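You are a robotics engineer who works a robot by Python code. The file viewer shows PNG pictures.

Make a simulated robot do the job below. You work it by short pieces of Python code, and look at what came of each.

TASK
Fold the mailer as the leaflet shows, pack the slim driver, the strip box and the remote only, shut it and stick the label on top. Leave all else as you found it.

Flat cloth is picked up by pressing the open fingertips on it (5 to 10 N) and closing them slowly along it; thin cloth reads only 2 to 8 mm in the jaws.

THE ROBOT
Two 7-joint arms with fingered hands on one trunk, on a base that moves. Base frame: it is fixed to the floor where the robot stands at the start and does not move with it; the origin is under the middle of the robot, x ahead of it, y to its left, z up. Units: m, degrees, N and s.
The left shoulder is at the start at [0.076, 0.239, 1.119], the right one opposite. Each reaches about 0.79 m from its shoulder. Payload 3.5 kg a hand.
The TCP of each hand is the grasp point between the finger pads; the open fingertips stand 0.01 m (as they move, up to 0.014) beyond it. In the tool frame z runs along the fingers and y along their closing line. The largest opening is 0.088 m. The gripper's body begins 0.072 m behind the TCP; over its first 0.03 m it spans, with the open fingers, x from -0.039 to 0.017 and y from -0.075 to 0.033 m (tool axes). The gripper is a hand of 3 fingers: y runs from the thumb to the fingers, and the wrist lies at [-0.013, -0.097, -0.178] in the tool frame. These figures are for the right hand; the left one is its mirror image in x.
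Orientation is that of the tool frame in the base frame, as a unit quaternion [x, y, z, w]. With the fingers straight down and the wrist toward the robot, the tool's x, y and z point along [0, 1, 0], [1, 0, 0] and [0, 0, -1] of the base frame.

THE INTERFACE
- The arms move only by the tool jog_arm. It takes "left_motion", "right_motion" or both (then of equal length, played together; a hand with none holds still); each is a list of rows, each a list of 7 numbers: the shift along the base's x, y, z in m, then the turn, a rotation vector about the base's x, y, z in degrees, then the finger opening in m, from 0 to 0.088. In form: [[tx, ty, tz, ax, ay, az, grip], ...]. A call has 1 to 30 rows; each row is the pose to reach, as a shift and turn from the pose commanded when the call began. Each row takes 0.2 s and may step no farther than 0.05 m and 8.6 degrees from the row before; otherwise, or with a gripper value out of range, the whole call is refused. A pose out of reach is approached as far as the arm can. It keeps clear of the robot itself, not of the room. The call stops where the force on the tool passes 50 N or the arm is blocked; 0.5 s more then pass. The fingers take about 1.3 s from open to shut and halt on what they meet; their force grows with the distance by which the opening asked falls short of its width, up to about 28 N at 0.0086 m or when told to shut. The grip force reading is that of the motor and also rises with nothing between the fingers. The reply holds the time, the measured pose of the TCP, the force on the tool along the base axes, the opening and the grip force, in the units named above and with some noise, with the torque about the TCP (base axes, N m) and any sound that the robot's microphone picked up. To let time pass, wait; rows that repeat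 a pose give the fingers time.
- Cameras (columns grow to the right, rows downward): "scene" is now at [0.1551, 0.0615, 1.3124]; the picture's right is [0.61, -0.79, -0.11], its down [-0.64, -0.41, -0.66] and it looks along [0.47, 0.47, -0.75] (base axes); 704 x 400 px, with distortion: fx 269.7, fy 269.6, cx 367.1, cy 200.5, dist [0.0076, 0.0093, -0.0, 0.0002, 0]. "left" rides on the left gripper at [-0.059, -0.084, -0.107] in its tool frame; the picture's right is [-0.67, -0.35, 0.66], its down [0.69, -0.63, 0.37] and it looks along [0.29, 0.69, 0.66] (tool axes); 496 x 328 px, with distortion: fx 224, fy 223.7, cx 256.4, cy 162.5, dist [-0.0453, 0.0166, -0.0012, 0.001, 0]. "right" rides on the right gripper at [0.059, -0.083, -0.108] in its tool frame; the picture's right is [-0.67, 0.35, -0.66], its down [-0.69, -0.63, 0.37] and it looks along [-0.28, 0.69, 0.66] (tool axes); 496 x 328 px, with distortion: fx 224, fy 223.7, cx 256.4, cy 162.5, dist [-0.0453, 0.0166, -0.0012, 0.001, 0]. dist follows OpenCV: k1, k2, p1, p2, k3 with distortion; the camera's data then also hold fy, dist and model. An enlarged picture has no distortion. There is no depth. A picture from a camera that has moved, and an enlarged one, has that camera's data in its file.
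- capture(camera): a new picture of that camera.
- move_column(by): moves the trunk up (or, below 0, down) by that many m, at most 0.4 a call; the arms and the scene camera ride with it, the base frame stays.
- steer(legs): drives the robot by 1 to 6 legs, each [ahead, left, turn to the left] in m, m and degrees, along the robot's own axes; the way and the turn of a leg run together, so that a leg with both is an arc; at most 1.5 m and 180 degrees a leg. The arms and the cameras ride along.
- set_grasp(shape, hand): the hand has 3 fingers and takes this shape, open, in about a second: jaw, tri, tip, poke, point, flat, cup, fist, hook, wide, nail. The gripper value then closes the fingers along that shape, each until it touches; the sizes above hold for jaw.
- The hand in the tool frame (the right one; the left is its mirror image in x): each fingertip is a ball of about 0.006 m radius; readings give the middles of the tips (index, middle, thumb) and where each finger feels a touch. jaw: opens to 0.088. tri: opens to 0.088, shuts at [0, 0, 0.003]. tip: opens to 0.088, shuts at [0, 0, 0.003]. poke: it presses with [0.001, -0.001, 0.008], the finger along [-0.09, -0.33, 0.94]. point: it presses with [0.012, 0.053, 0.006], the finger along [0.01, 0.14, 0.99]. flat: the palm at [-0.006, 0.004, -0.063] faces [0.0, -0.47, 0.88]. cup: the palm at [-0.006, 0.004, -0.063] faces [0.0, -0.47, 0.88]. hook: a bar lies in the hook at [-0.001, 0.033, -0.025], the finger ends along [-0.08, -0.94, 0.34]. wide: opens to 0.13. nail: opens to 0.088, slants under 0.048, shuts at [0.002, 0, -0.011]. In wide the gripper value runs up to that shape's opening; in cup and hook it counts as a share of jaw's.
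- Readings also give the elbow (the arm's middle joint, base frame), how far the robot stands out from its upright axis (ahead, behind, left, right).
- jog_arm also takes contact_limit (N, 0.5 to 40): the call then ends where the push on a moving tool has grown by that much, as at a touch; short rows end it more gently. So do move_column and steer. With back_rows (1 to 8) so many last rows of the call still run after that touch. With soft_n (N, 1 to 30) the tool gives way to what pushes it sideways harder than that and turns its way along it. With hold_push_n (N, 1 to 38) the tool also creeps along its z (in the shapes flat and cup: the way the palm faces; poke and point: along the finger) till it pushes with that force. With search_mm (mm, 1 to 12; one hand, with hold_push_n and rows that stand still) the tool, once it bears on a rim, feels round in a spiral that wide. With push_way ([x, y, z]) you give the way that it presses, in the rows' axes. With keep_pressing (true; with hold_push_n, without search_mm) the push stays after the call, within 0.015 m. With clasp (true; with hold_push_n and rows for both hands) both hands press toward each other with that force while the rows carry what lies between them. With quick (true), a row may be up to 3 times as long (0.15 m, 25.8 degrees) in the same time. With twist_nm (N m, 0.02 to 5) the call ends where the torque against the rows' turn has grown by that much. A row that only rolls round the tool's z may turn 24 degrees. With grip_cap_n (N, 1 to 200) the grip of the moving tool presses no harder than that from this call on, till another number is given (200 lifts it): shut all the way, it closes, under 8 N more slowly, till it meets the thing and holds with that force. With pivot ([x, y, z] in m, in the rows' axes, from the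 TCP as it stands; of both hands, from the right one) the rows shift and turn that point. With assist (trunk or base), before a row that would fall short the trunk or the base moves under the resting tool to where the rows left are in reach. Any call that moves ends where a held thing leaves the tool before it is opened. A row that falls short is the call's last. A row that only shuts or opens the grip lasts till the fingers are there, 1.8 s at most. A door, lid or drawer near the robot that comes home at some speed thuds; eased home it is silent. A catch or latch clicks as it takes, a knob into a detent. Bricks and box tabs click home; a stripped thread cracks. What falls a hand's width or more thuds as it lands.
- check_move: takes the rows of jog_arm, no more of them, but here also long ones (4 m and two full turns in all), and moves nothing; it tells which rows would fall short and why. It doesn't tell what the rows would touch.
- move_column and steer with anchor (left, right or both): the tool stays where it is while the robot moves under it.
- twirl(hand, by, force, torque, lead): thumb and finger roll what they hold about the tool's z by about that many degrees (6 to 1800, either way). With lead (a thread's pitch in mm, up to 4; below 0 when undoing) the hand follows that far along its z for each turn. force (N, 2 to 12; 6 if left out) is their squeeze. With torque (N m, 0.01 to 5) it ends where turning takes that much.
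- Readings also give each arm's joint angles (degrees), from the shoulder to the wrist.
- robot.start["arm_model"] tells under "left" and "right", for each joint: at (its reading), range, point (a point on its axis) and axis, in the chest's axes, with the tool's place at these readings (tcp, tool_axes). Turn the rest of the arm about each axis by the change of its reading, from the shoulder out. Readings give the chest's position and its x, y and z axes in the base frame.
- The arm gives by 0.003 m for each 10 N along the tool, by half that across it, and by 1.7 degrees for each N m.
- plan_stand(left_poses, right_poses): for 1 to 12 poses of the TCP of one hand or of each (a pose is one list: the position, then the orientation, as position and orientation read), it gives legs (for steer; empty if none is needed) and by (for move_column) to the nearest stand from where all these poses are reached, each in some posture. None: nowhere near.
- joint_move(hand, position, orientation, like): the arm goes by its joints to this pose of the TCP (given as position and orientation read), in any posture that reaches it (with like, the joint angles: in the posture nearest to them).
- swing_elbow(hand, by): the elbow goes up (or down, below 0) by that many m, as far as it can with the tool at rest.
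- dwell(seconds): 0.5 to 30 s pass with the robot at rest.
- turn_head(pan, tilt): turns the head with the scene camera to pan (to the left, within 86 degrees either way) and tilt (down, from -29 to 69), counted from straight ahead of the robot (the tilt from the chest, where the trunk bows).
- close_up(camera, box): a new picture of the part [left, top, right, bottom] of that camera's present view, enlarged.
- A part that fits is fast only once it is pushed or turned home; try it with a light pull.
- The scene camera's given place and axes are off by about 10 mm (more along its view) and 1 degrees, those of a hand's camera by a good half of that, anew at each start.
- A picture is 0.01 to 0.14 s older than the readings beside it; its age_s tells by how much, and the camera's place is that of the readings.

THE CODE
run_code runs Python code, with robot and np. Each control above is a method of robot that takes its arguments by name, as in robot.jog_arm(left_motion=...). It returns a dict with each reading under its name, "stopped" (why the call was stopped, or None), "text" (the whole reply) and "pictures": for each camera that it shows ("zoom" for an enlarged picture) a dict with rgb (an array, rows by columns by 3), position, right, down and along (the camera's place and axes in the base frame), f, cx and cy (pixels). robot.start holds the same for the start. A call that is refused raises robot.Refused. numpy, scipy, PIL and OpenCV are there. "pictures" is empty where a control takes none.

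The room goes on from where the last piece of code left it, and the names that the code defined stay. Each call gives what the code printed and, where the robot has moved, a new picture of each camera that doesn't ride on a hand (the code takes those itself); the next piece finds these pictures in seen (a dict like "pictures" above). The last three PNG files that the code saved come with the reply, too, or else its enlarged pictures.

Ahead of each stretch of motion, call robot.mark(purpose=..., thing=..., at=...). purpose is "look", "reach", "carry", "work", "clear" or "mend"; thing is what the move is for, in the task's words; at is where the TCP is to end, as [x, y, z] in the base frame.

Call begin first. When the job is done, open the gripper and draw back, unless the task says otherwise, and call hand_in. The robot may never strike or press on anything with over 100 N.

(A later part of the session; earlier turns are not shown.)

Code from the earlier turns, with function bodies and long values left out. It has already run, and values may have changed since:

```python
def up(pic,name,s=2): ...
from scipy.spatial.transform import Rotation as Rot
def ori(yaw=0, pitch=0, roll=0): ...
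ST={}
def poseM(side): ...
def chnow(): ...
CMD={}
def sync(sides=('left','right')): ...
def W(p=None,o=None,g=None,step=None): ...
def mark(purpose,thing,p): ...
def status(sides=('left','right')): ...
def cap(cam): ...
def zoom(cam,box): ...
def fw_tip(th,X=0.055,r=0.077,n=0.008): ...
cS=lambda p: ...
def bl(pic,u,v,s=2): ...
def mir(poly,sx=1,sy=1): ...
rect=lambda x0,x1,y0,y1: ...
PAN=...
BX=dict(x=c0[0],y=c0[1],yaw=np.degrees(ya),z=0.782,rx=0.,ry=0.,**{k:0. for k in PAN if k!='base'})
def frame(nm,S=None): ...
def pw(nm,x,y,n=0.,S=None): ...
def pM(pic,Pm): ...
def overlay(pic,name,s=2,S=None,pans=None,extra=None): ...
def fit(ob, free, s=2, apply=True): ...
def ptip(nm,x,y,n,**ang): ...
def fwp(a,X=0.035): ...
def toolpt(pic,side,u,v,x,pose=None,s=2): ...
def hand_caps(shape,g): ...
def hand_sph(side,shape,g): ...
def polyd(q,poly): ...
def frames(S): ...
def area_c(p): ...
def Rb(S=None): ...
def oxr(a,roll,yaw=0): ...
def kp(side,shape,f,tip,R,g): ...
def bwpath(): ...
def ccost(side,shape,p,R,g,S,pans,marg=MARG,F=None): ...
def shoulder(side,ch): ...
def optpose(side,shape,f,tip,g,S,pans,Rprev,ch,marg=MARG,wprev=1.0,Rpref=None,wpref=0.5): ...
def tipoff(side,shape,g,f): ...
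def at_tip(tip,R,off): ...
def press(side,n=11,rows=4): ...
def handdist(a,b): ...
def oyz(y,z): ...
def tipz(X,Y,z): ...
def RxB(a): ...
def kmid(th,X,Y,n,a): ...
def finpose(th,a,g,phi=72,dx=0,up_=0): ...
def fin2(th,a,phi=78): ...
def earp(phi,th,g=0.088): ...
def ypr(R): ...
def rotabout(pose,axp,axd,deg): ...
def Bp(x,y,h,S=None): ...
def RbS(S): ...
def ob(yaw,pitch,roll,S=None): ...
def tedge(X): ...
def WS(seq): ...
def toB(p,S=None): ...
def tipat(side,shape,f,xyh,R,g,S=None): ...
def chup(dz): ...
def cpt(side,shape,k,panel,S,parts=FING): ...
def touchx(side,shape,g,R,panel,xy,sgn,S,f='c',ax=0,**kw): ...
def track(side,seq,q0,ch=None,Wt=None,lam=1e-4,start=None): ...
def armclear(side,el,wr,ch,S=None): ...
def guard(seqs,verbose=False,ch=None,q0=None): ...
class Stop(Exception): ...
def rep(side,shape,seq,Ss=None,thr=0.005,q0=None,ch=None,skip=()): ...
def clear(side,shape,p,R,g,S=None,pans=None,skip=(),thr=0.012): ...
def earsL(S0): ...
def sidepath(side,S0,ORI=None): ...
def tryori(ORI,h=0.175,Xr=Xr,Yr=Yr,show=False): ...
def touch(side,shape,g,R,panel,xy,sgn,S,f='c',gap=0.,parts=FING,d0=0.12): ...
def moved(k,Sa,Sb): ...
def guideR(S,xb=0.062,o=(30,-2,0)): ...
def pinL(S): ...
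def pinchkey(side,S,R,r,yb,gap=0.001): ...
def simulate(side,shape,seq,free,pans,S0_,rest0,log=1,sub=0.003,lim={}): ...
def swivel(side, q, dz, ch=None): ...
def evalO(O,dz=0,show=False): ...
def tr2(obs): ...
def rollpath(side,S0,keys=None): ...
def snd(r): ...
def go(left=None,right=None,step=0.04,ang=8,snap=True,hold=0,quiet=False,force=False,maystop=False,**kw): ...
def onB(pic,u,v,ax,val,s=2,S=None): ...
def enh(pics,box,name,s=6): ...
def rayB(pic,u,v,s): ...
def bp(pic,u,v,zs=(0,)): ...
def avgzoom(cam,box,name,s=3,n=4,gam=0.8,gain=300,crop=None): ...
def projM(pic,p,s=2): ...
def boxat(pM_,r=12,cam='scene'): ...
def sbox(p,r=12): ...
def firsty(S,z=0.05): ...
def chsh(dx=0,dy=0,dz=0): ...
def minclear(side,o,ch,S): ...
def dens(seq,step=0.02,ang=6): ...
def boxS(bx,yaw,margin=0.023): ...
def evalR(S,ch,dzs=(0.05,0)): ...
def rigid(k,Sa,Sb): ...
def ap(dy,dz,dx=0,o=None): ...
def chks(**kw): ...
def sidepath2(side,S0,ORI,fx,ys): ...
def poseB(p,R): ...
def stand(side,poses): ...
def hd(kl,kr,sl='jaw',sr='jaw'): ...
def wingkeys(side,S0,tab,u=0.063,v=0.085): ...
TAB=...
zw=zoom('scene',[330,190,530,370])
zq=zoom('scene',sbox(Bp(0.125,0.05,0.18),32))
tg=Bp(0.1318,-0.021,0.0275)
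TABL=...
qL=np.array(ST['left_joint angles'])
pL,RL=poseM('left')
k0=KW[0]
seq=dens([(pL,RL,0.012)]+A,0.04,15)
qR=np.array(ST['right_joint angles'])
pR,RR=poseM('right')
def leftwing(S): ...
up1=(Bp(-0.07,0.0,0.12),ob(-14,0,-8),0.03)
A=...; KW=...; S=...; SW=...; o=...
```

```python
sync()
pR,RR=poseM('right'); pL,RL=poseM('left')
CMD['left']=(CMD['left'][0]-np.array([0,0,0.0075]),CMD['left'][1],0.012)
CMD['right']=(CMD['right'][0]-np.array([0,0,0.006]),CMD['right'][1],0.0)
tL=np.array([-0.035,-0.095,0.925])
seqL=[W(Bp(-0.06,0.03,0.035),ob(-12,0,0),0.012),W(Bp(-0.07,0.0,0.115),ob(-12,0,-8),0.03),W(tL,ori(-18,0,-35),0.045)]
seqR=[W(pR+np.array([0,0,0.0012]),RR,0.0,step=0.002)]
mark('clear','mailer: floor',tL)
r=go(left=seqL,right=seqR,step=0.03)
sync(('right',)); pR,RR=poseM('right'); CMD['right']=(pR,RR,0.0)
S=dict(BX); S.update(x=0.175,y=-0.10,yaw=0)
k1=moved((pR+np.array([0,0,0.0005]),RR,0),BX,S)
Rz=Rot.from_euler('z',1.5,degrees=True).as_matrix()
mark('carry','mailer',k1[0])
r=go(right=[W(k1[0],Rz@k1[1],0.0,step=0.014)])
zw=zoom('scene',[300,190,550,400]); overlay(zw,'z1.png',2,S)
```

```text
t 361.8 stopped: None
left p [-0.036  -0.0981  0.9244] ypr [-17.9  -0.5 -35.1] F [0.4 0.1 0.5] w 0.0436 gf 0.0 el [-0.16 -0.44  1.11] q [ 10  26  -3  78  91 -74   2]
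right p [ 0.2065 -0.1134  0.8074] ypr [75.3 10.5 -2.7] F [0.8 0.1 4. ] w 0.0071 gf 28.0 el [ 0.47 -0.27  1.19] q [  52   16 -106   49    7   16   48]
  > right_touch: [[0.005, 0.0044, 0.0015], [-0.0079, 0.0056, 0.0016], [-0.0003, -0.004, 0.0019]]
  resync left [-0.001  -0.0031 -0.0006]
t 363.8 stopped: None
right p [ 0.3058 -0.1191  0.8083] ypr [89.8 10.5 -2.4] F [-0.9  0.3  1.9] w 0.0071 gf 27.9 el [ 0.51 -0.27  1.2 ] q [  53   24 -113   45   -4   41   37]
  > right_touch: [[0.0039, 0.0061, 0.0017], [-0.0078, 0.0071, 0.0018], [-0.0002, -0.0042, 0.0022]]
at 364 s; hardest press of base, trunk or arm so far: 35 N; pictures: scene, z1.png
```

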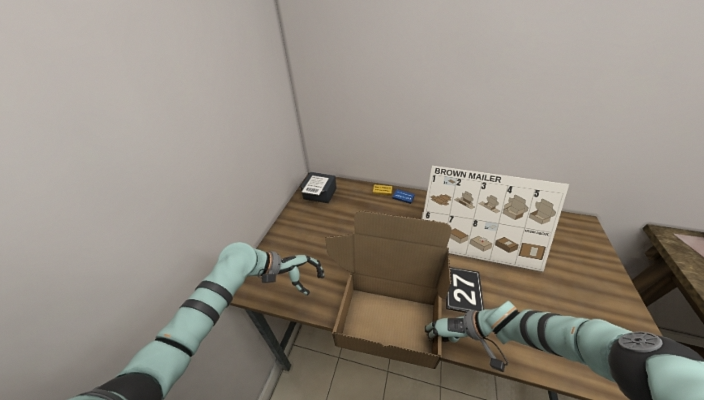

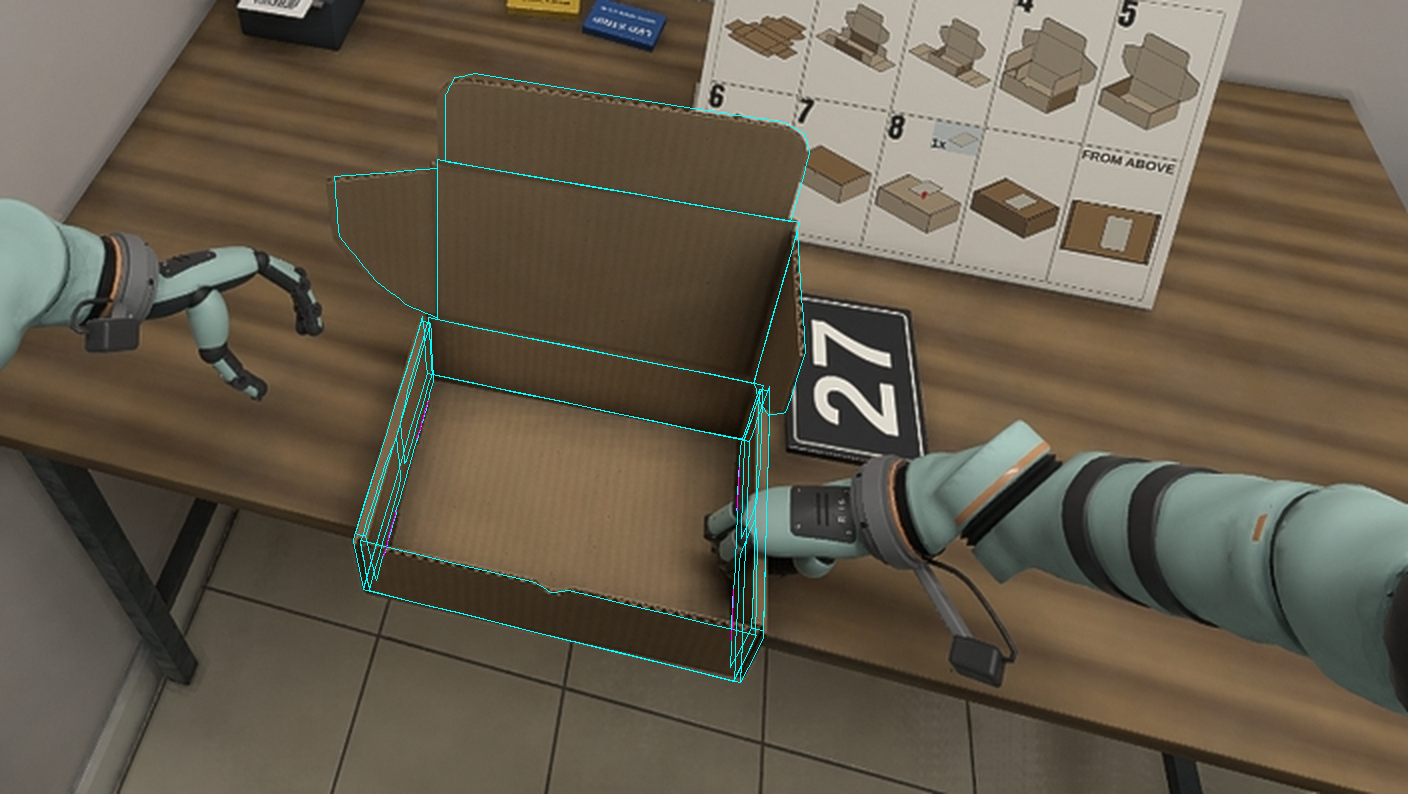

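```python
BX.update(x=0.175,y=-0.10,yaw=0)
fit([(zw,'sL',(-0.2212,-0.0875),(353,540)),(zw,'fw',(-0.011,-0.1735),(535,581)),(zw,'fw',(0.011,-0.1735),(570,589)),(zw,'base',(-0.1335,-0.088),(363,588)),(zw,'base',(0.1335,-0.088),(741,680)),(zw,'lid',(-0.1227,0.174),(436,319)),(zw,'wL',(-0.2,0.309),(328,179)),(zw,'lid',(-0.1227,0.343),(433,162)),(zw,'lid',(0.1227,0.343),(797,221)),(zw,'wR',(0.2,0.309),(803,353))],['x','y','yaw','lid','wR','wL'])
S=dict(BX)
mark('work','mailer: right wall',poseM('right')[0])
press('right',22,4)
A,KW,SW=leftwing(S)
mark('reach','mailer: left lid wing',KW[0][0])
r=go(left=WS(A),step=0.022)
zw=zoom('scene',[280,190,480,370]); overlay(zw,'z1.png',2,S)
pl_=cap('left'); up(pl_,'l.png',2)
```

```text
{'x': 0.174, 'y': -0.0989, 'yaw': 0.5256, 'lid': -6.2164, 'wR': 83.8464, 'wL': 0.6683} res mm [ 0.  -0.2  0.2 -0.1 -0.9 -0.3  1.2  1.8 -1.7 -1.  -0.6  0.3  1.7  0.6
  0.6 -0.2 -0.1  0.8  0.  -0.3]
t 364.7 stopped: None
right p [ 0.3059 -0.1188  0.8061] ypr [89.7 10.6 -2.4] F [ 2.  -2.2 22.8] w 0.0072 gf 28.2 el [ 0.5  -0.27  1.2 ] q [  53   23 -113   42   -4   42   37]
  > right_touch: [[0.0051, 0.005, 0.0018], [-0.0074, 0.0062, 0.0013], [-0.0005, -0.0037, 0.0019]]
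t 367.3 stopped: None
left p [-0.0206 -0.0099  0.9458] ypr [-11.8  -0.2 -49.9] F [ 0.1  0.3 -0.1] w 0.0427 gf 0.0 el [-0.13 -0.34  1.14] q [ 29  22   1  47 103 -74  -5]
  > right_touch: [[0.0055, 0.0049, 0.0017], [-0.0075, 0.0062, 0.0012], [0.0004, -0.004, 0.0021]]
  resync left [-0.0028  0.0024  0.0018]
at 367 s; hardest press of base, trunk or arm so far: 35 N; pictures: scene, z1.png, l.png
```

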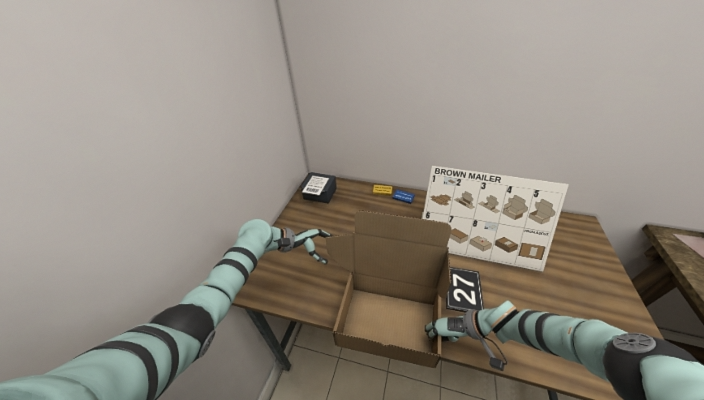

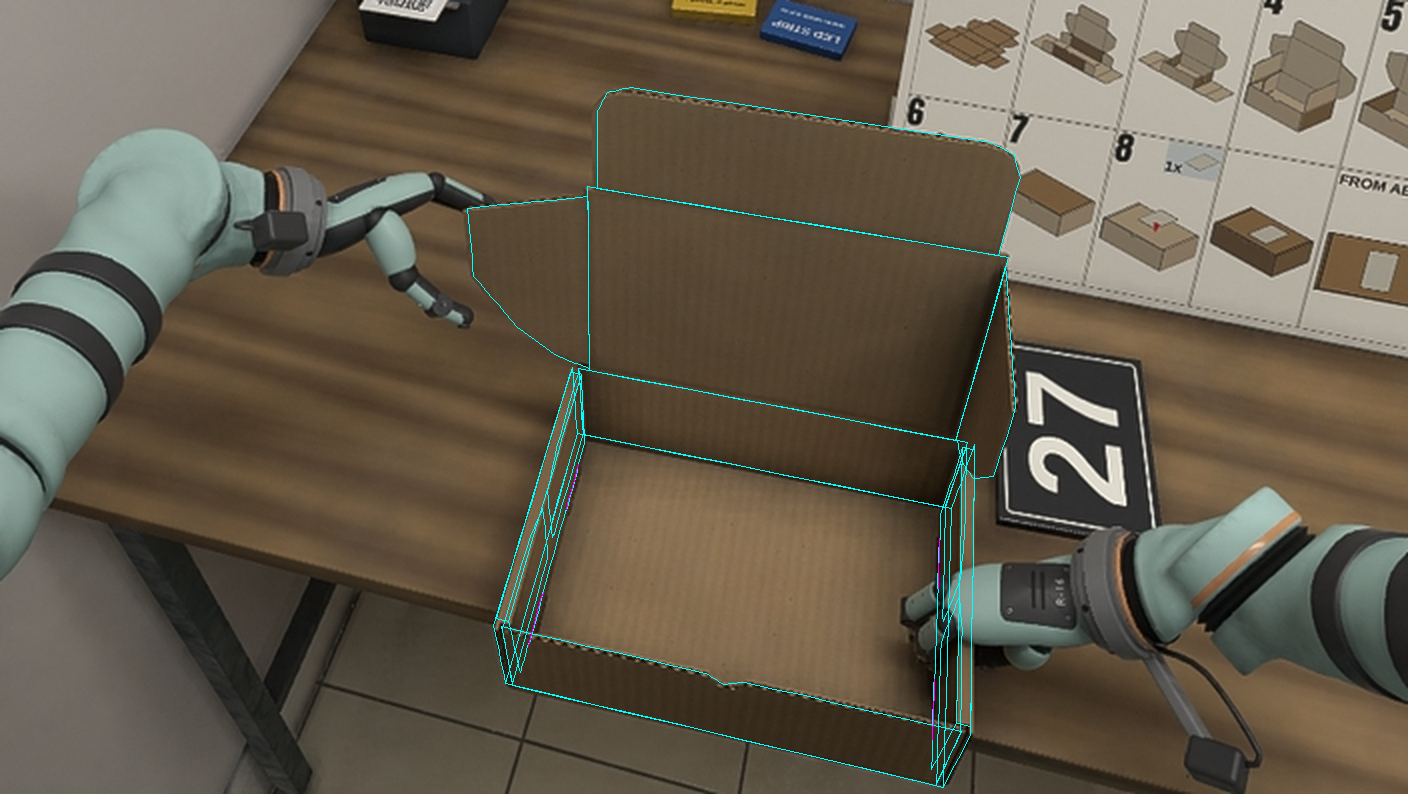

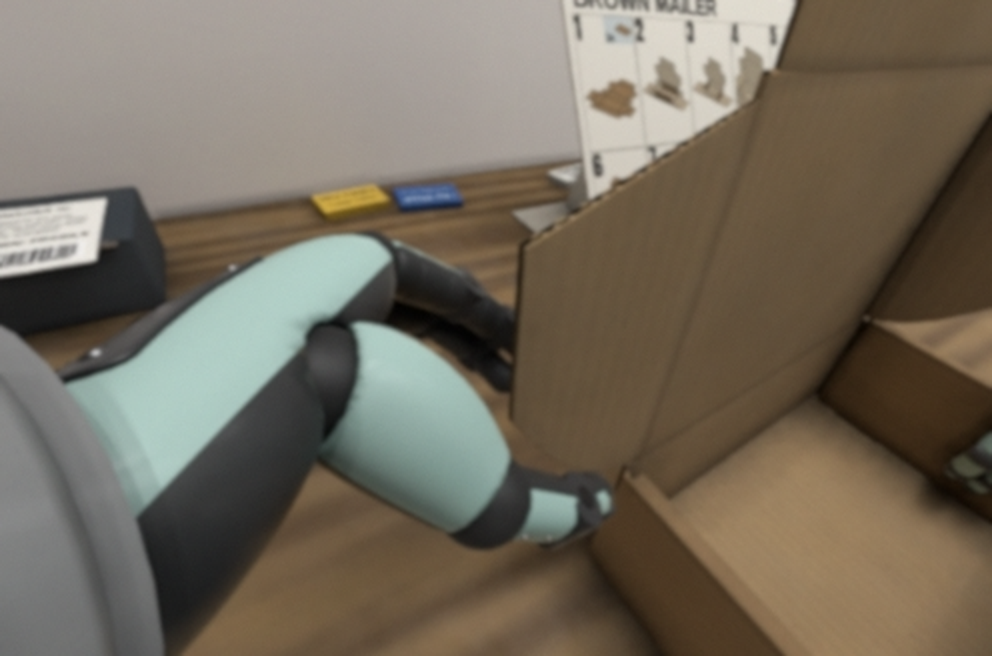

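```python
mark('work','mailer: left lid wing',KW[-1][0])
r=go(left=WS(KW),step=0.011)
zw=zoom('scene',[300,190,500,370]); overlay(zw,'z1.png',2,SW[-1])
```

```text
t 371.3 stopped: None
left p [ 0.0644 -0.066   0.9424] ypr [-47.4  40.  -11.8] F [-30.9   9.7  20.2] w 0.0407 gf 5.9 el [-0.1  -0.45  1.08] q [  8  13  -4  75 108 -55 -62]
  > left_touch: [[-0.0001, 0.0337, 0.0025], [0.0078, 0.0258, 0.0074], [-0.0044, -0.0188, -0.0701]]
  > right_touch: [[0.0052, -0.0018, -0.0001], [-0.0092, -0.0005, 0.0002], [-0.0009, -0.0112, 0.0024]]
at 371 s; hardest press of base, trunk or arm so far: 35 N; pictures: scene, z1.png
```

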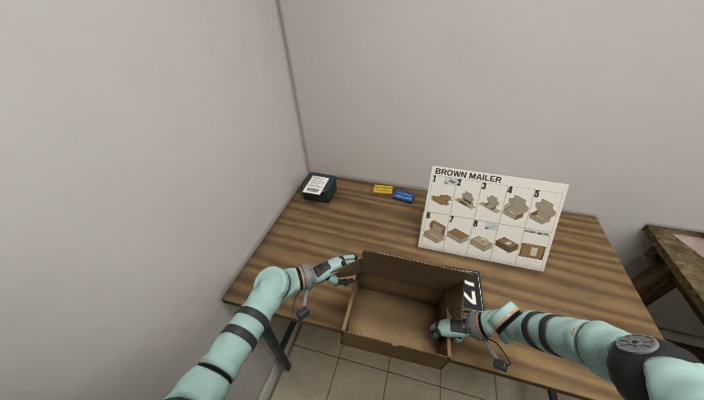

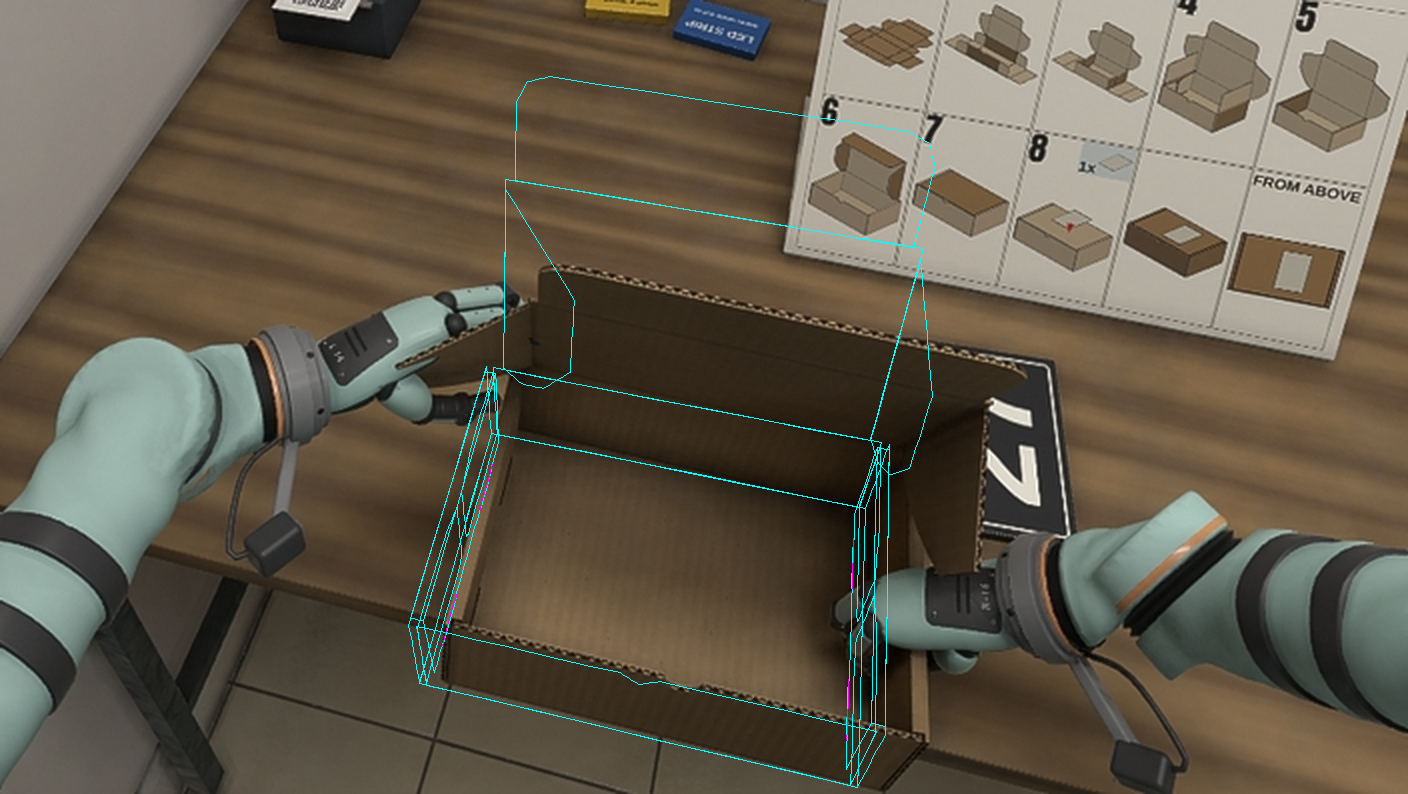

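```python
mark('mend','mailer: left lid wing',KW[3][0])
r=go(left=WS([KW[6],KW[5],KW[4],KW[3]]),step=0.011,maystop=True)
status(('right',))
zw=zoom('scene',[300,220,500,400]); overlay(zw,'z1.png',2,S)
pl_=cap('left'); up(pl_,'l.png',3)
```

```text
t 373.5 stopped: stopped in row 9 (left hand): the held thing left the tool; the commanded pose is now the measured one
left p [ 0.0163 -0.1001  0.9348] ypr [-29.4  19.7 -37.9] F [-1.7  1.1  1.2] w 0.0404 gf 0.0 el [-0.15 -0.46  1.1 ] q [  5  25 -10  80 102 -54 -19]
  > left_touch: [[-0.0076, 0.0224, 0.0058], -, -]
  > right_touch: [[0.0047, -0.0017, -0.0003], [-0.0109, 0.0017, 0.0009], [-0.0015, -0.0089, 0.0019]]
t 373.5 stopped: stopped in row 9 (left hand): the held thing left the tool; the commanded pose is now the measured one
right p [ 0.308  -0.1186  0.804 ] ypr [89.8 10.  -2.7] F [ 7.2 -2.3 21.2] w 0.0057 gf 27.8 el [ 0.5  -0.27  1.19] q [  53   22 -113   42   -5   42   37]
  > left_touch: [[-0.0076, 0.0224, 0.0058], -, -]
  > right_touch: [[0.0047, -0.0017, -0.0003], [-0.0109, 0.0017, 0.0009], [-0.0015, -0.0089, 0.0019]]
at 374 s; hardest press of base, trunk or arm so far: 35 N; pictures: scene, z1.png, l.png
```

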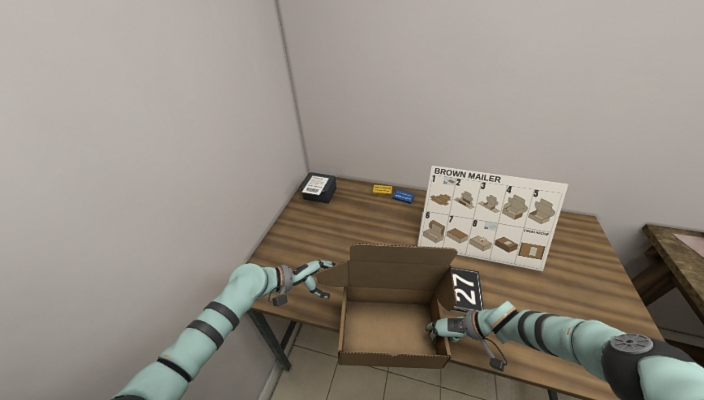

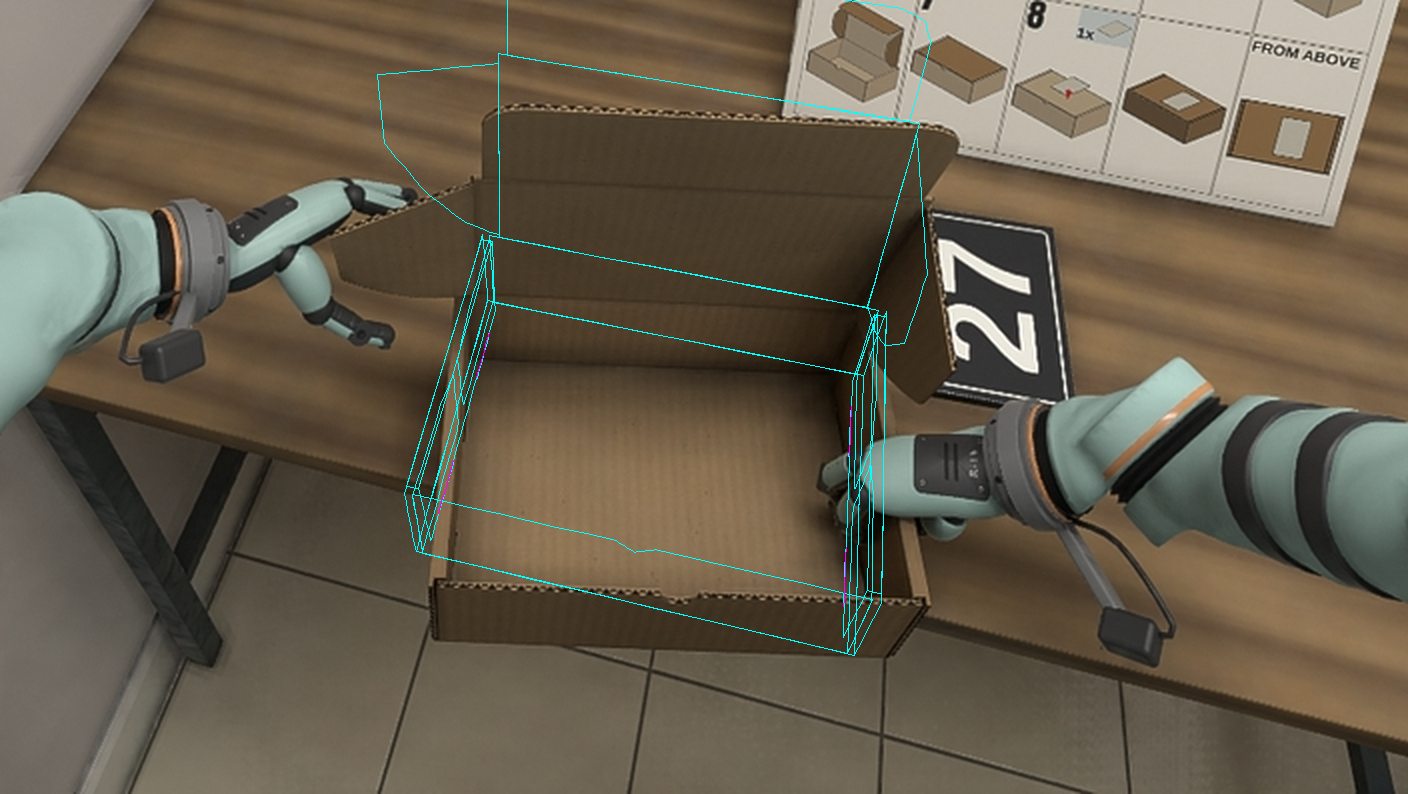

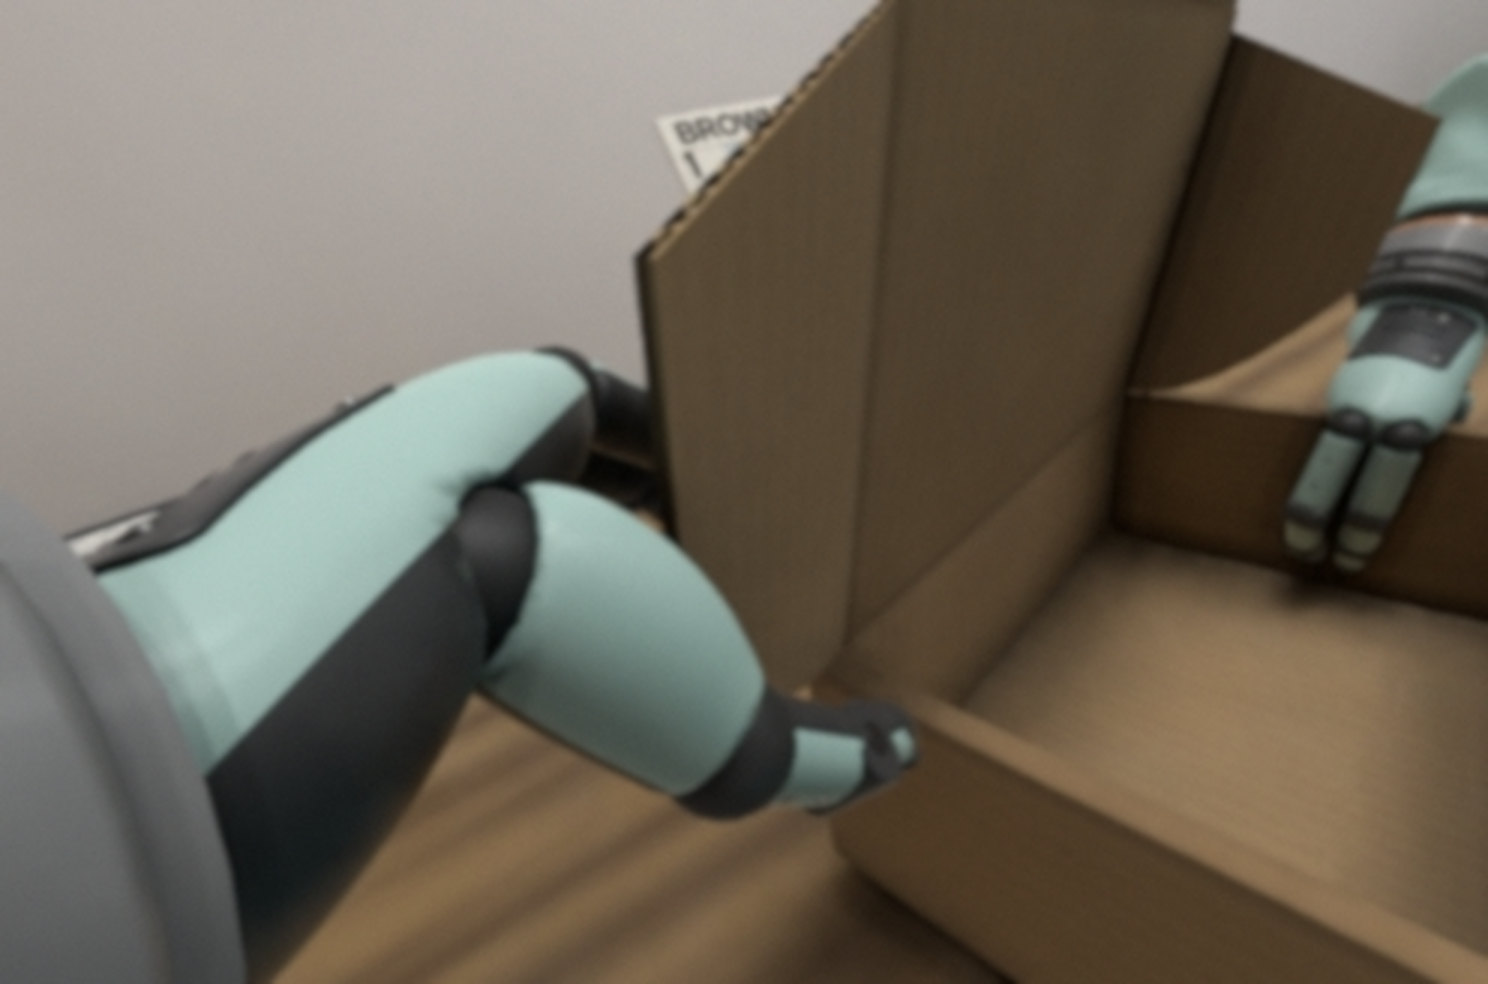

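```python
import inspect
pic=cap('scene')
up(pic,'s.png',2)
print(status(['left','right']))
print(BX)
```

```text
t 373.5 stopped: stopped in row 9 (left hand): the held thing left the tool; the commanded pose is now the measured one
left p [ 0.0163 -0.1001  0.9348] ypr [-29.4  19.7 -37.9] F [-1.7  1.1  1.2] w 0.0404 gf 0.0 el [-0.15 -0.46  1.1 ] q [  5  25 -10  80 102 -54 -19]
right p [ 0.308  -0.1186  0.804 ] ypr [89.8 10.  -2.7] F [ 7.2 -2.3 21.2] w 0.0057 gf 27.8 el [ 0.5  -0.27  1.19] q [  53   22 -113   42   -5   42   37]
  > left_touch: [[-0.0076, 0.0224, 0.0058], -, -]
  > right_touch: [[0.0047, -0.0017, -0.0003], [-0.0109, 0.0017, 0.0009], [-0.0015, -0.0089, 0.0019]]
None
{'x': np.float64(0.17402584090174808), 'y': np.float64(-0.09887460437511904), 'yaw': np.float64(0.525605600717922), 'z': 0.782, 'rx': 0, 'ry': 0, 'fw': np.float64(90.68709877683226), 'bw': 90, 'lid': np.float64(-6.2164045697125845), 'tuck': 0.0, 'wL': np.float64(0.668321137973755), 'eFL': 90, 'eBL': 90, 'sL': 90, 'tL': 90, 'iL': 90, 'wR': np.float64(83.84643021895496), 'eFR': 90, 'eBR': np.float64(89.74125583170014), 'sR': 90, 'tR': 90, 'iR': 90}
at 374 s; hardest press of base, trunk or arm so far: 35 N; pictures: s.png
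```

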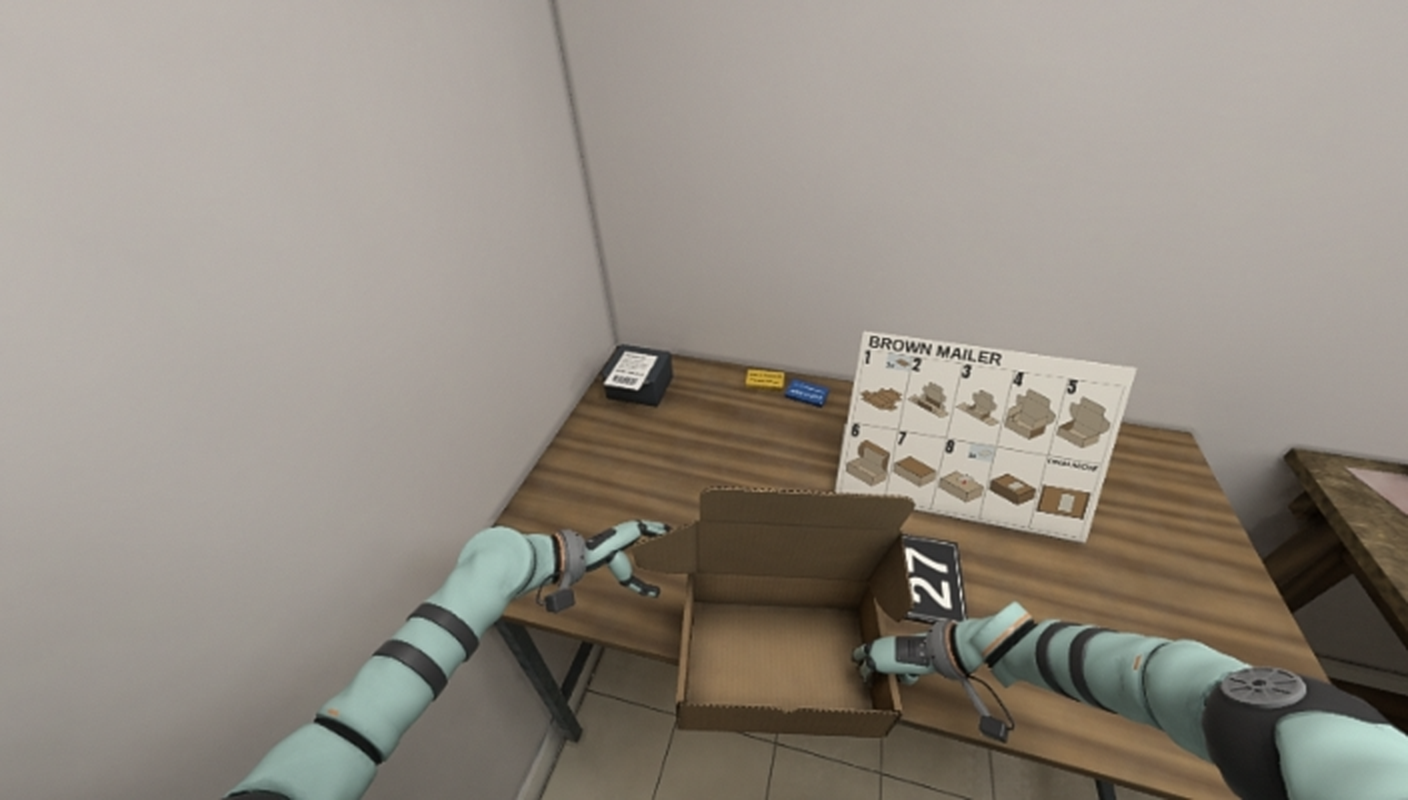

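```python
for k,v in PAN.items(): print(k,v[0],v[1],v[2],np.round(v[3],4).tolist())
print(TAB); print(TABL)
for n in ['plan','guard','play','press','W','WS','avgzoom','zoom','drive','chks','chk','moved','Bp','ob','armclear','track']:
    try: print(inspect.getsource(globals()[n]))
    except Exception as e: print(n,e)
zw=avgzoom('scene',[300,220,500,400],'zw.png',2,4,0.7,1.2)
```

```text
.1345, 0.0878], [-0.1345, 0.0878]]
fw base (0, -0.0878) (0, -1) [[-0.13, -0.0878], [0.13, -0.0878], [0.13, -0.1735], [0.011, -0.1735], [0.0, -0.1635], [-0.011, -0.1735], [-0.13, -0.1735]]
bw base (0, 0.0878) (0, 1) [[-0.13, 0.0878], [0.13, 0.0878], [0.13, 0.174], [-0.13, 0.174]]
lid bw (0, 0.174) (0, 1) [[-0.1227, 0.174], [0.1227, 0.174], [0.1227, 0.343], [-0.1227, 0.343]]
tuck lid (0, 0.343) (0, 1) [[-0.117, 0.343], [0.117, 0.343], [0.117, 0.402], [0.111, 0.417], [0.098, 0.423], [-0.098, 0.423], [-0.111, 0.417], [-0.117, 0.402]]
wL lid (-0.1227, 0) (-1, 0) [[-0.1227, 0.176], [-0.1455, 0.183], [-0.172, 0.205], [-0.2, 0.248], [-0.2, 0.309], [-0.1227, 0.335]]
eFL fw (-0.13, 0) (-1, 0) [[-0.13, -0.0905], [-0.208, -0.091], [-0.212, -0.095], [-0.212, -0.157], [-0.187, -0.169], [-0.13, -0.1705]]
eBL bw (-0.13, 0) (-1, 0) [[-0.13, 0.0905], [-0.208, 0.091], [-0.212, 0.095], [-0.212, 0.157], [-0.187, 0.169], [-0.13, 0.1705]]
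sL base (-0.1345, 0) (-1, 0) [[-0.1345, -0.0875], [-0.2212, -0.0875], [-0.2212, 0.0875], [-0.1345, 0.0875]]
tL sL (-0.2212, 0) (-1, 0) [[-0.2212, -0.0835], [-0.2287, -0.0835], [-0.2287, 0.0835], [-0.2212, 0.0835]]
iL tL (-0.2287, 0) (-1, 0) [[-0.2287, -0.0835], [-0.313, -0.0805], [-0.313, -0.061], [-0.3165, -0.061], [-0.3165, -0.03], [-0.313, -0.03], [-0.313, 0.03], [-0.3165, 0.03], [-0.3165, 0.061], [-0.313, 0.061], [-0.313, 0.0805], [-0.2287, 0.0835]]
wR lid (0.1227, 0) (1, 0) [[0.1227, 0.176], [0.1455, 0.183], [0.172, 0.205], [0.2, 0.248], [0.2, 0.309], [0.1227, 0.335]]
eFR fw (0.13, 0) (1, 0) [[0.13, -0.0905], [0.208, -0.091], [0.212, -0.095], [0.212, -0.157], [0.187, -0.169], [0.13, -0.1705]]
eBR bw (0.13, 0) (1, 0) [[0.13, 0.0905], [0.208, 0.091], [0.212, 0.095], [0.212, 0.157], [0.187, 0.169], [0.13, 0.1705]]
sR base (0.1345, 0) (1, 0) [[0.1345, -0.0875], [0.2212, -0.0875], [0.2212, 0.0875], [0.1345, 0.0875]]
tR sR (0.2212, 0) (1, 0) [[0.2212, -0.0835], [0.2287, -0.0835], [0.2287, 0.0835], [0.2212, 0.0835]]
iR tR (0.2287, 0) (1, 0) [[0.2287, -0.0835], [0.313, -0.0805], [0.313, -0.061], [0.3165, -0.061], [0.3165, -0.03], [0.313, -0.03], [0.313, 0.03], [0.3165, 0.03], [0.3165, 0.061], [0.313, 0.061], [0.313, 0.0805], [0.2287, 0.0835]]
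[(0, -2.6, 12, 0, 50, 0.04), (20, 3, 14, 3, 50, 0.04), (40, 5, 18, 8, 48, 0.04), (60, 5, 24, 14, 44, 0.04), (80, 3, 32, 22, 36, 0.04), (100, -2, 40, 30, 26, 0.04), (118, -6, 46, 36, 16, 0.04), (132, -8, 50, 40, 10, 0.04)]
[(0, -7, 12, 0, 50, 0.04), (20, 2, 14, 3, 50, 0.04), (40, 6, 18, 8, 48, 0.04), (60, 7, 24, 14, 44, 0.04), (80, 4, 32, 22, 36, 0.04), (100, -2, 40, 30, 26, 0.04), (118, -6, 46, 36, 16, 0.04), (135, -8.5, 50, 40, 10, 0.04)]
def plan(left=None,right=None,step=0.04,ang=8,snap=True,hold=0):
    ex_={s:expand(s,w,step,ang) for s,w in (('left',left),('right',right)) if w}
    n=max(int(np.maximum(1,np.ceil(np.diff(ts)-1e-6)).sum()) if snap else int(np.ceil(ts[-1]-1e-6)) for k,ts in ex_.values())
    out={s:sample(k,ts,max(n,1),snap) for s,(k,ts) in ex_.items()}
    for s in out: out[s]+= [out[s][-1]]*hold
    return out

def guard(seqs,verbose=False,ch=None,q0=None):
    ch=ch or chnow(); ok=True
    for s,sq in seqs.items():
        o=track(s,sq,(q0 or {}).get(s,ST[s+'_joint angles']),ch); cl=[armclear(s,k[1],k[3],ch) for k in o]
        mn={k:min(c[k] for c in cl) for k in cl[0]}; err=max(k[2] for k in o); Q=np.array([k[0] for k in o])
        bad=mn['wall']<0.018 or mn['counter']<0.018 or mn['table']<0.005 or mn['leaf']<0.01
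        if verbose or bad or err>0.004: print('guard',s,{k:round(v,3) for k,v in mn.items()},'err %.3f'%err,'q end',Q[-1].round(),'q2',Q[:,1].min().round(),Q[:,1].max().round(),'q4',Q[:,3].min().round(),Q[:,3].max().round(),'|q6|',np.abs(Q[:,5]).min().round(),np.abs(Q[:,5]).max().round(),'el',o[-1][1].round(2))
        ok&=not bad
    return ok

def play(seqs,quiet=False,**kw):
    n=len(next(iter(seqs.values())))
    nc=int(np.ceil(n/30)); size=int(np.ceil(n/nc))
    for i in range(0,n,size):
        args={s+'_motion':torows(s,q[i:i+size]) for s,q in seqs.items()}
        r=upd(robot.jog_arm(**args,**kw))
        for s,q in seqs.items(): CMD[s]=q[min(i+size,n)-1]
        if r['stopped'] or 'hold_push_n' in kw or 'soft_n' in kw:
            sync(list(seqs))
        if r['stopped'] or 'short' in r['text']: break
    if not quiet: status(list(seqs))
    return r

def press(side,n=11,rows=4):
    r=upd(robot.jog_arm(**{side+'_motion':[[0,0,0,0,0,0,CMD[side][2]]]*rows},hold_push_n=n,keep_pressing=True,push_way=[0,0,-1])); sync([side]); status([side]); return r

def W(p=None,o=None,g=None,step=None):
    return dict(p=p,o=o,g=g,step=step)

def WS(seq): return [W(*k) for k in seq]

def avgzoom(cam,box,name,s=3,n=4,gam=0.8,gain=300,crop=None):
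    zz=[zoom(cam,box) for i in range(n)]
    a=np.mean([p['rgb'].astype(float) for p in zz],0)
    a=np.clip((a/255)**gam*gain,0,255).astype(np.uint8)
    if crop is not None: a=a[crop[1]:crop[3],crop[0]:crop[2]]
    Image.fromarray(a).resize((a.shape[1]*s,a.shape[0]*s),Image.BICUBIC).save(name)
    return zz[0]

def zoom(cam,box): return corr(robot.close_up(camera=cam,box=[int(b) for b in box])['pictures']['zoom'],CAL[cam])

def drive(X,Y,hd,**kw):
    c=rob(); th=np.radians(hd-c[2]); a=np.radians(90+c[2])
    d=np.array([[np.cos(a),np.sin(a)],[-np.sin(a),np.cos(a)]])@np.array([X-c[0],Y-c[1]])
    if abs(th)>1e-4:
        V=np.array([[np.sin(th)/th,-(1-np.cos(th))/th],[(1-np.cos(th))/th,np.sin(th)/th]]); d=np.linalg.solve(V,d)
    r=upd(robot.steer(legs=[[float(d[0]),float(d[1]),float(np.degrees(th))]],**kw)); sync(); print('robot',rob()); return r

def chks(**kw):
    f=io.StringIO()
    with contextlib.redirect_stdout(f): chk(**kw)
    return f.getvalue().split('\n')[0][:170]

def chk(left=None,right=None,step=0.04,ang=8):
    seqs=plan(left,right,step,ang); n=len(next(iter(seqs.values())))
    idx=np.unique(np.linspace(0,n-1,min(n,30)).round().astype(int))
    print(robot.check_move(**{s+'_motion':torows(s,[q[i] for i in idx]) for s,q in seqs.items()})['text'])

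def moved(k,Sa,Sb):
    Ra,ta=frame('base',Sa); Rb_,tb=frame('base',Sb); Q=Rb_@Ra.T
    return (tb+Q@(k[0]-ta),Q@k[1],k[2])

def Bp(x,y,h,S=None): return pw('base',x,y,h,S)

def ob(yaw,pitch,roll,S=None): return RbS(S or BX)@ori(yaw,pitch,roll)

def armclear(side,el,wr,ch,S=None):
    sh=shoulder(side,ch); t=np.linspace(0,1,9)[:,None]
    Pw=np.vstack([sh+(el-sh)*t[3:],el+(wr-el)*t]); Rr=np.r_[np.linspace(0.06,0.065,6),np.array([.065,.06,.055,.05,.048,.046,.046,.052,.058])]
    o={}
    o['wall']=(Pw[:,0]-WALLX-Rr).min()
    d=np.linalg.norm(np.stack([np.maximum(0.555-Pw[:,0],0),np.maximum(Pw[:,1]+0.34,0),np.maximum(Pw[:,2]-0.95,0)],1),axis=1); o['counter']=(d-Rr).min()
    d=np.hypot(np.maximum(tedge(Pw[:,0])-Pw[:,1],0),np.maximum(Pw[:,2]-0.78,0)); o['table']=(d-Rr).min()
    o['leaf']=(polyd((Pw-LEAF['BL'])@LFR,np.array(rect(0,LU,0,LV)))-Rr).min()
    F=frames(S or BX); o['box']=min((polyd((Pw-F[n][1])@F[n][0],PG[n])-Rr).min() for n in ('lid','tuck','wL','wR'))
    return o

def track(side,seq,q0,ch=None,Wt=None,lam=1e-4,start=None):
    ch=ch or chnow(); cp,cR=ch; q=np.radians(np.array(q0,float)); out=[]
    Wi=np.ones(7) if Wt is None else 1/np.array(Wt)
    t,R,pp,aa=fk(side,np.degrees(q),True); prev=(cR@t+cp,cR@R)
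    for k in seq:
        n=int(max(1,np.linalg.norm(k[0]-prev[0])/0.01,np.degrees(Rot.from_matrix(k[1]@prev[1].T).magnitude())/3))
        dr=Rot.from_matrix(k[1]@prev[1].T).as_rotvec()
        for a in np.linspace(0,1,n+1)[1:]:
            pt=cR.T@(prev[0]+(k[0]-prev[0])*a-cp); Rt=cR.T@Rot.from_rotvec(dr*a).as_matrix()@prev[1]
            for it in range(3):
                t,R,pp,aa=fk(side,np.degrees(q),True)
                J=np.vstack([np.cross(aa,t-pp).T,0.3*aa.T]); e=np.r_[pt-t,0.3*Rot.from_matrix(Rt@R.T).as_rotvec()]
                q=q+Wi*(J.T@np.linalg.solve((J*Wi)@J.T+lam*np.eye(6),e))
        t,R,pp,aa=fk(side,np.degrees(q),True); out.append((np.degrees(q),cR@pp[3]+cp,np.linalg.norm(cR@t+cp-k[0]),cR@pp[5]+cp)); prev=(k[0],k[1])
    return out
at 374 s; hardest press of base, trunk or arm so far: 35 N; pictures: zw.png
```

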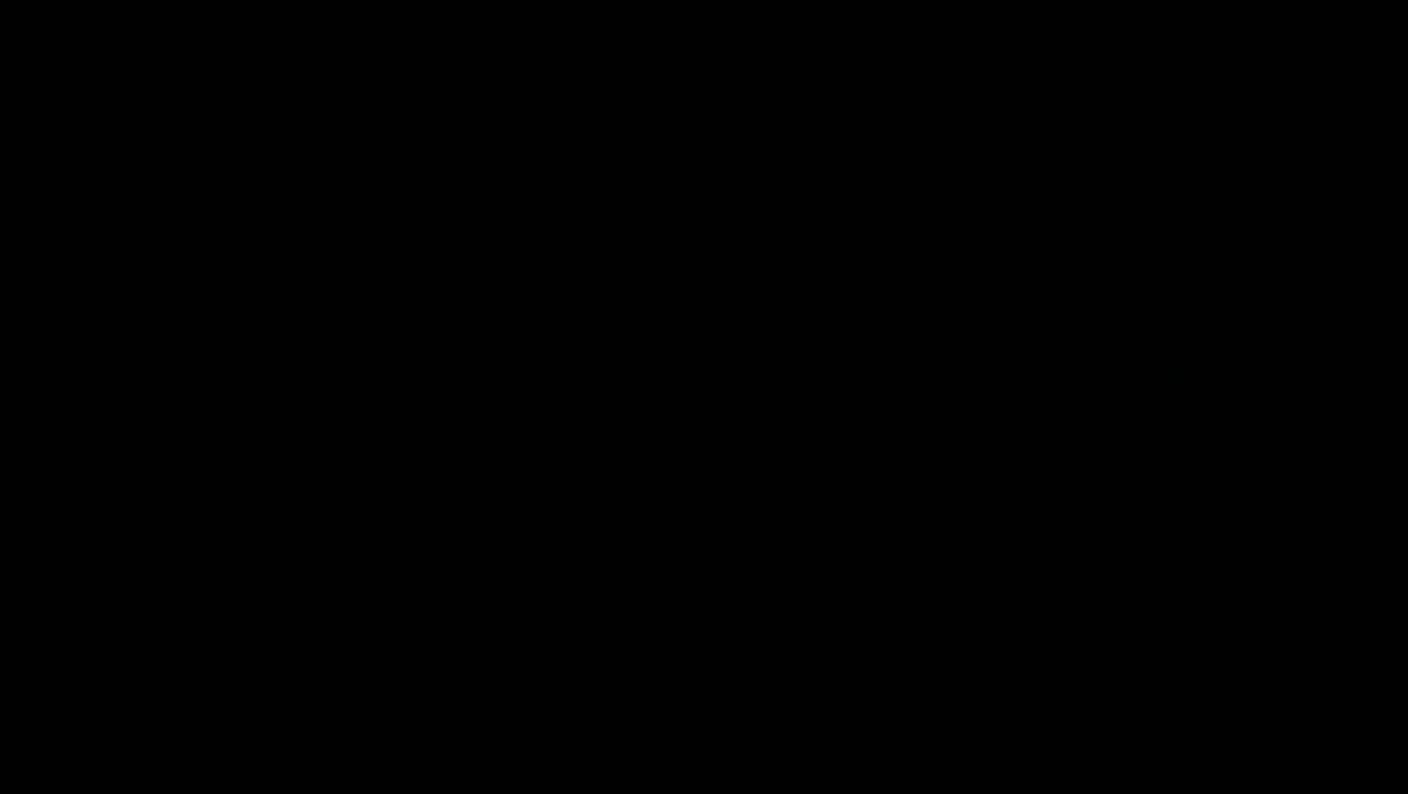

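```python
zw=avgzoom('scene',[300,220,500,400],'zw.png',2,4,0.7,300)
pl=cap('left'); pr=cap('right'); up(pl,'l.png',2); up(pr,'r.png',2)
```

```text
at 374 s; hardest press of base, trunk or arm so far: 35 N; pictures: zw.png, l.png, r.png
```

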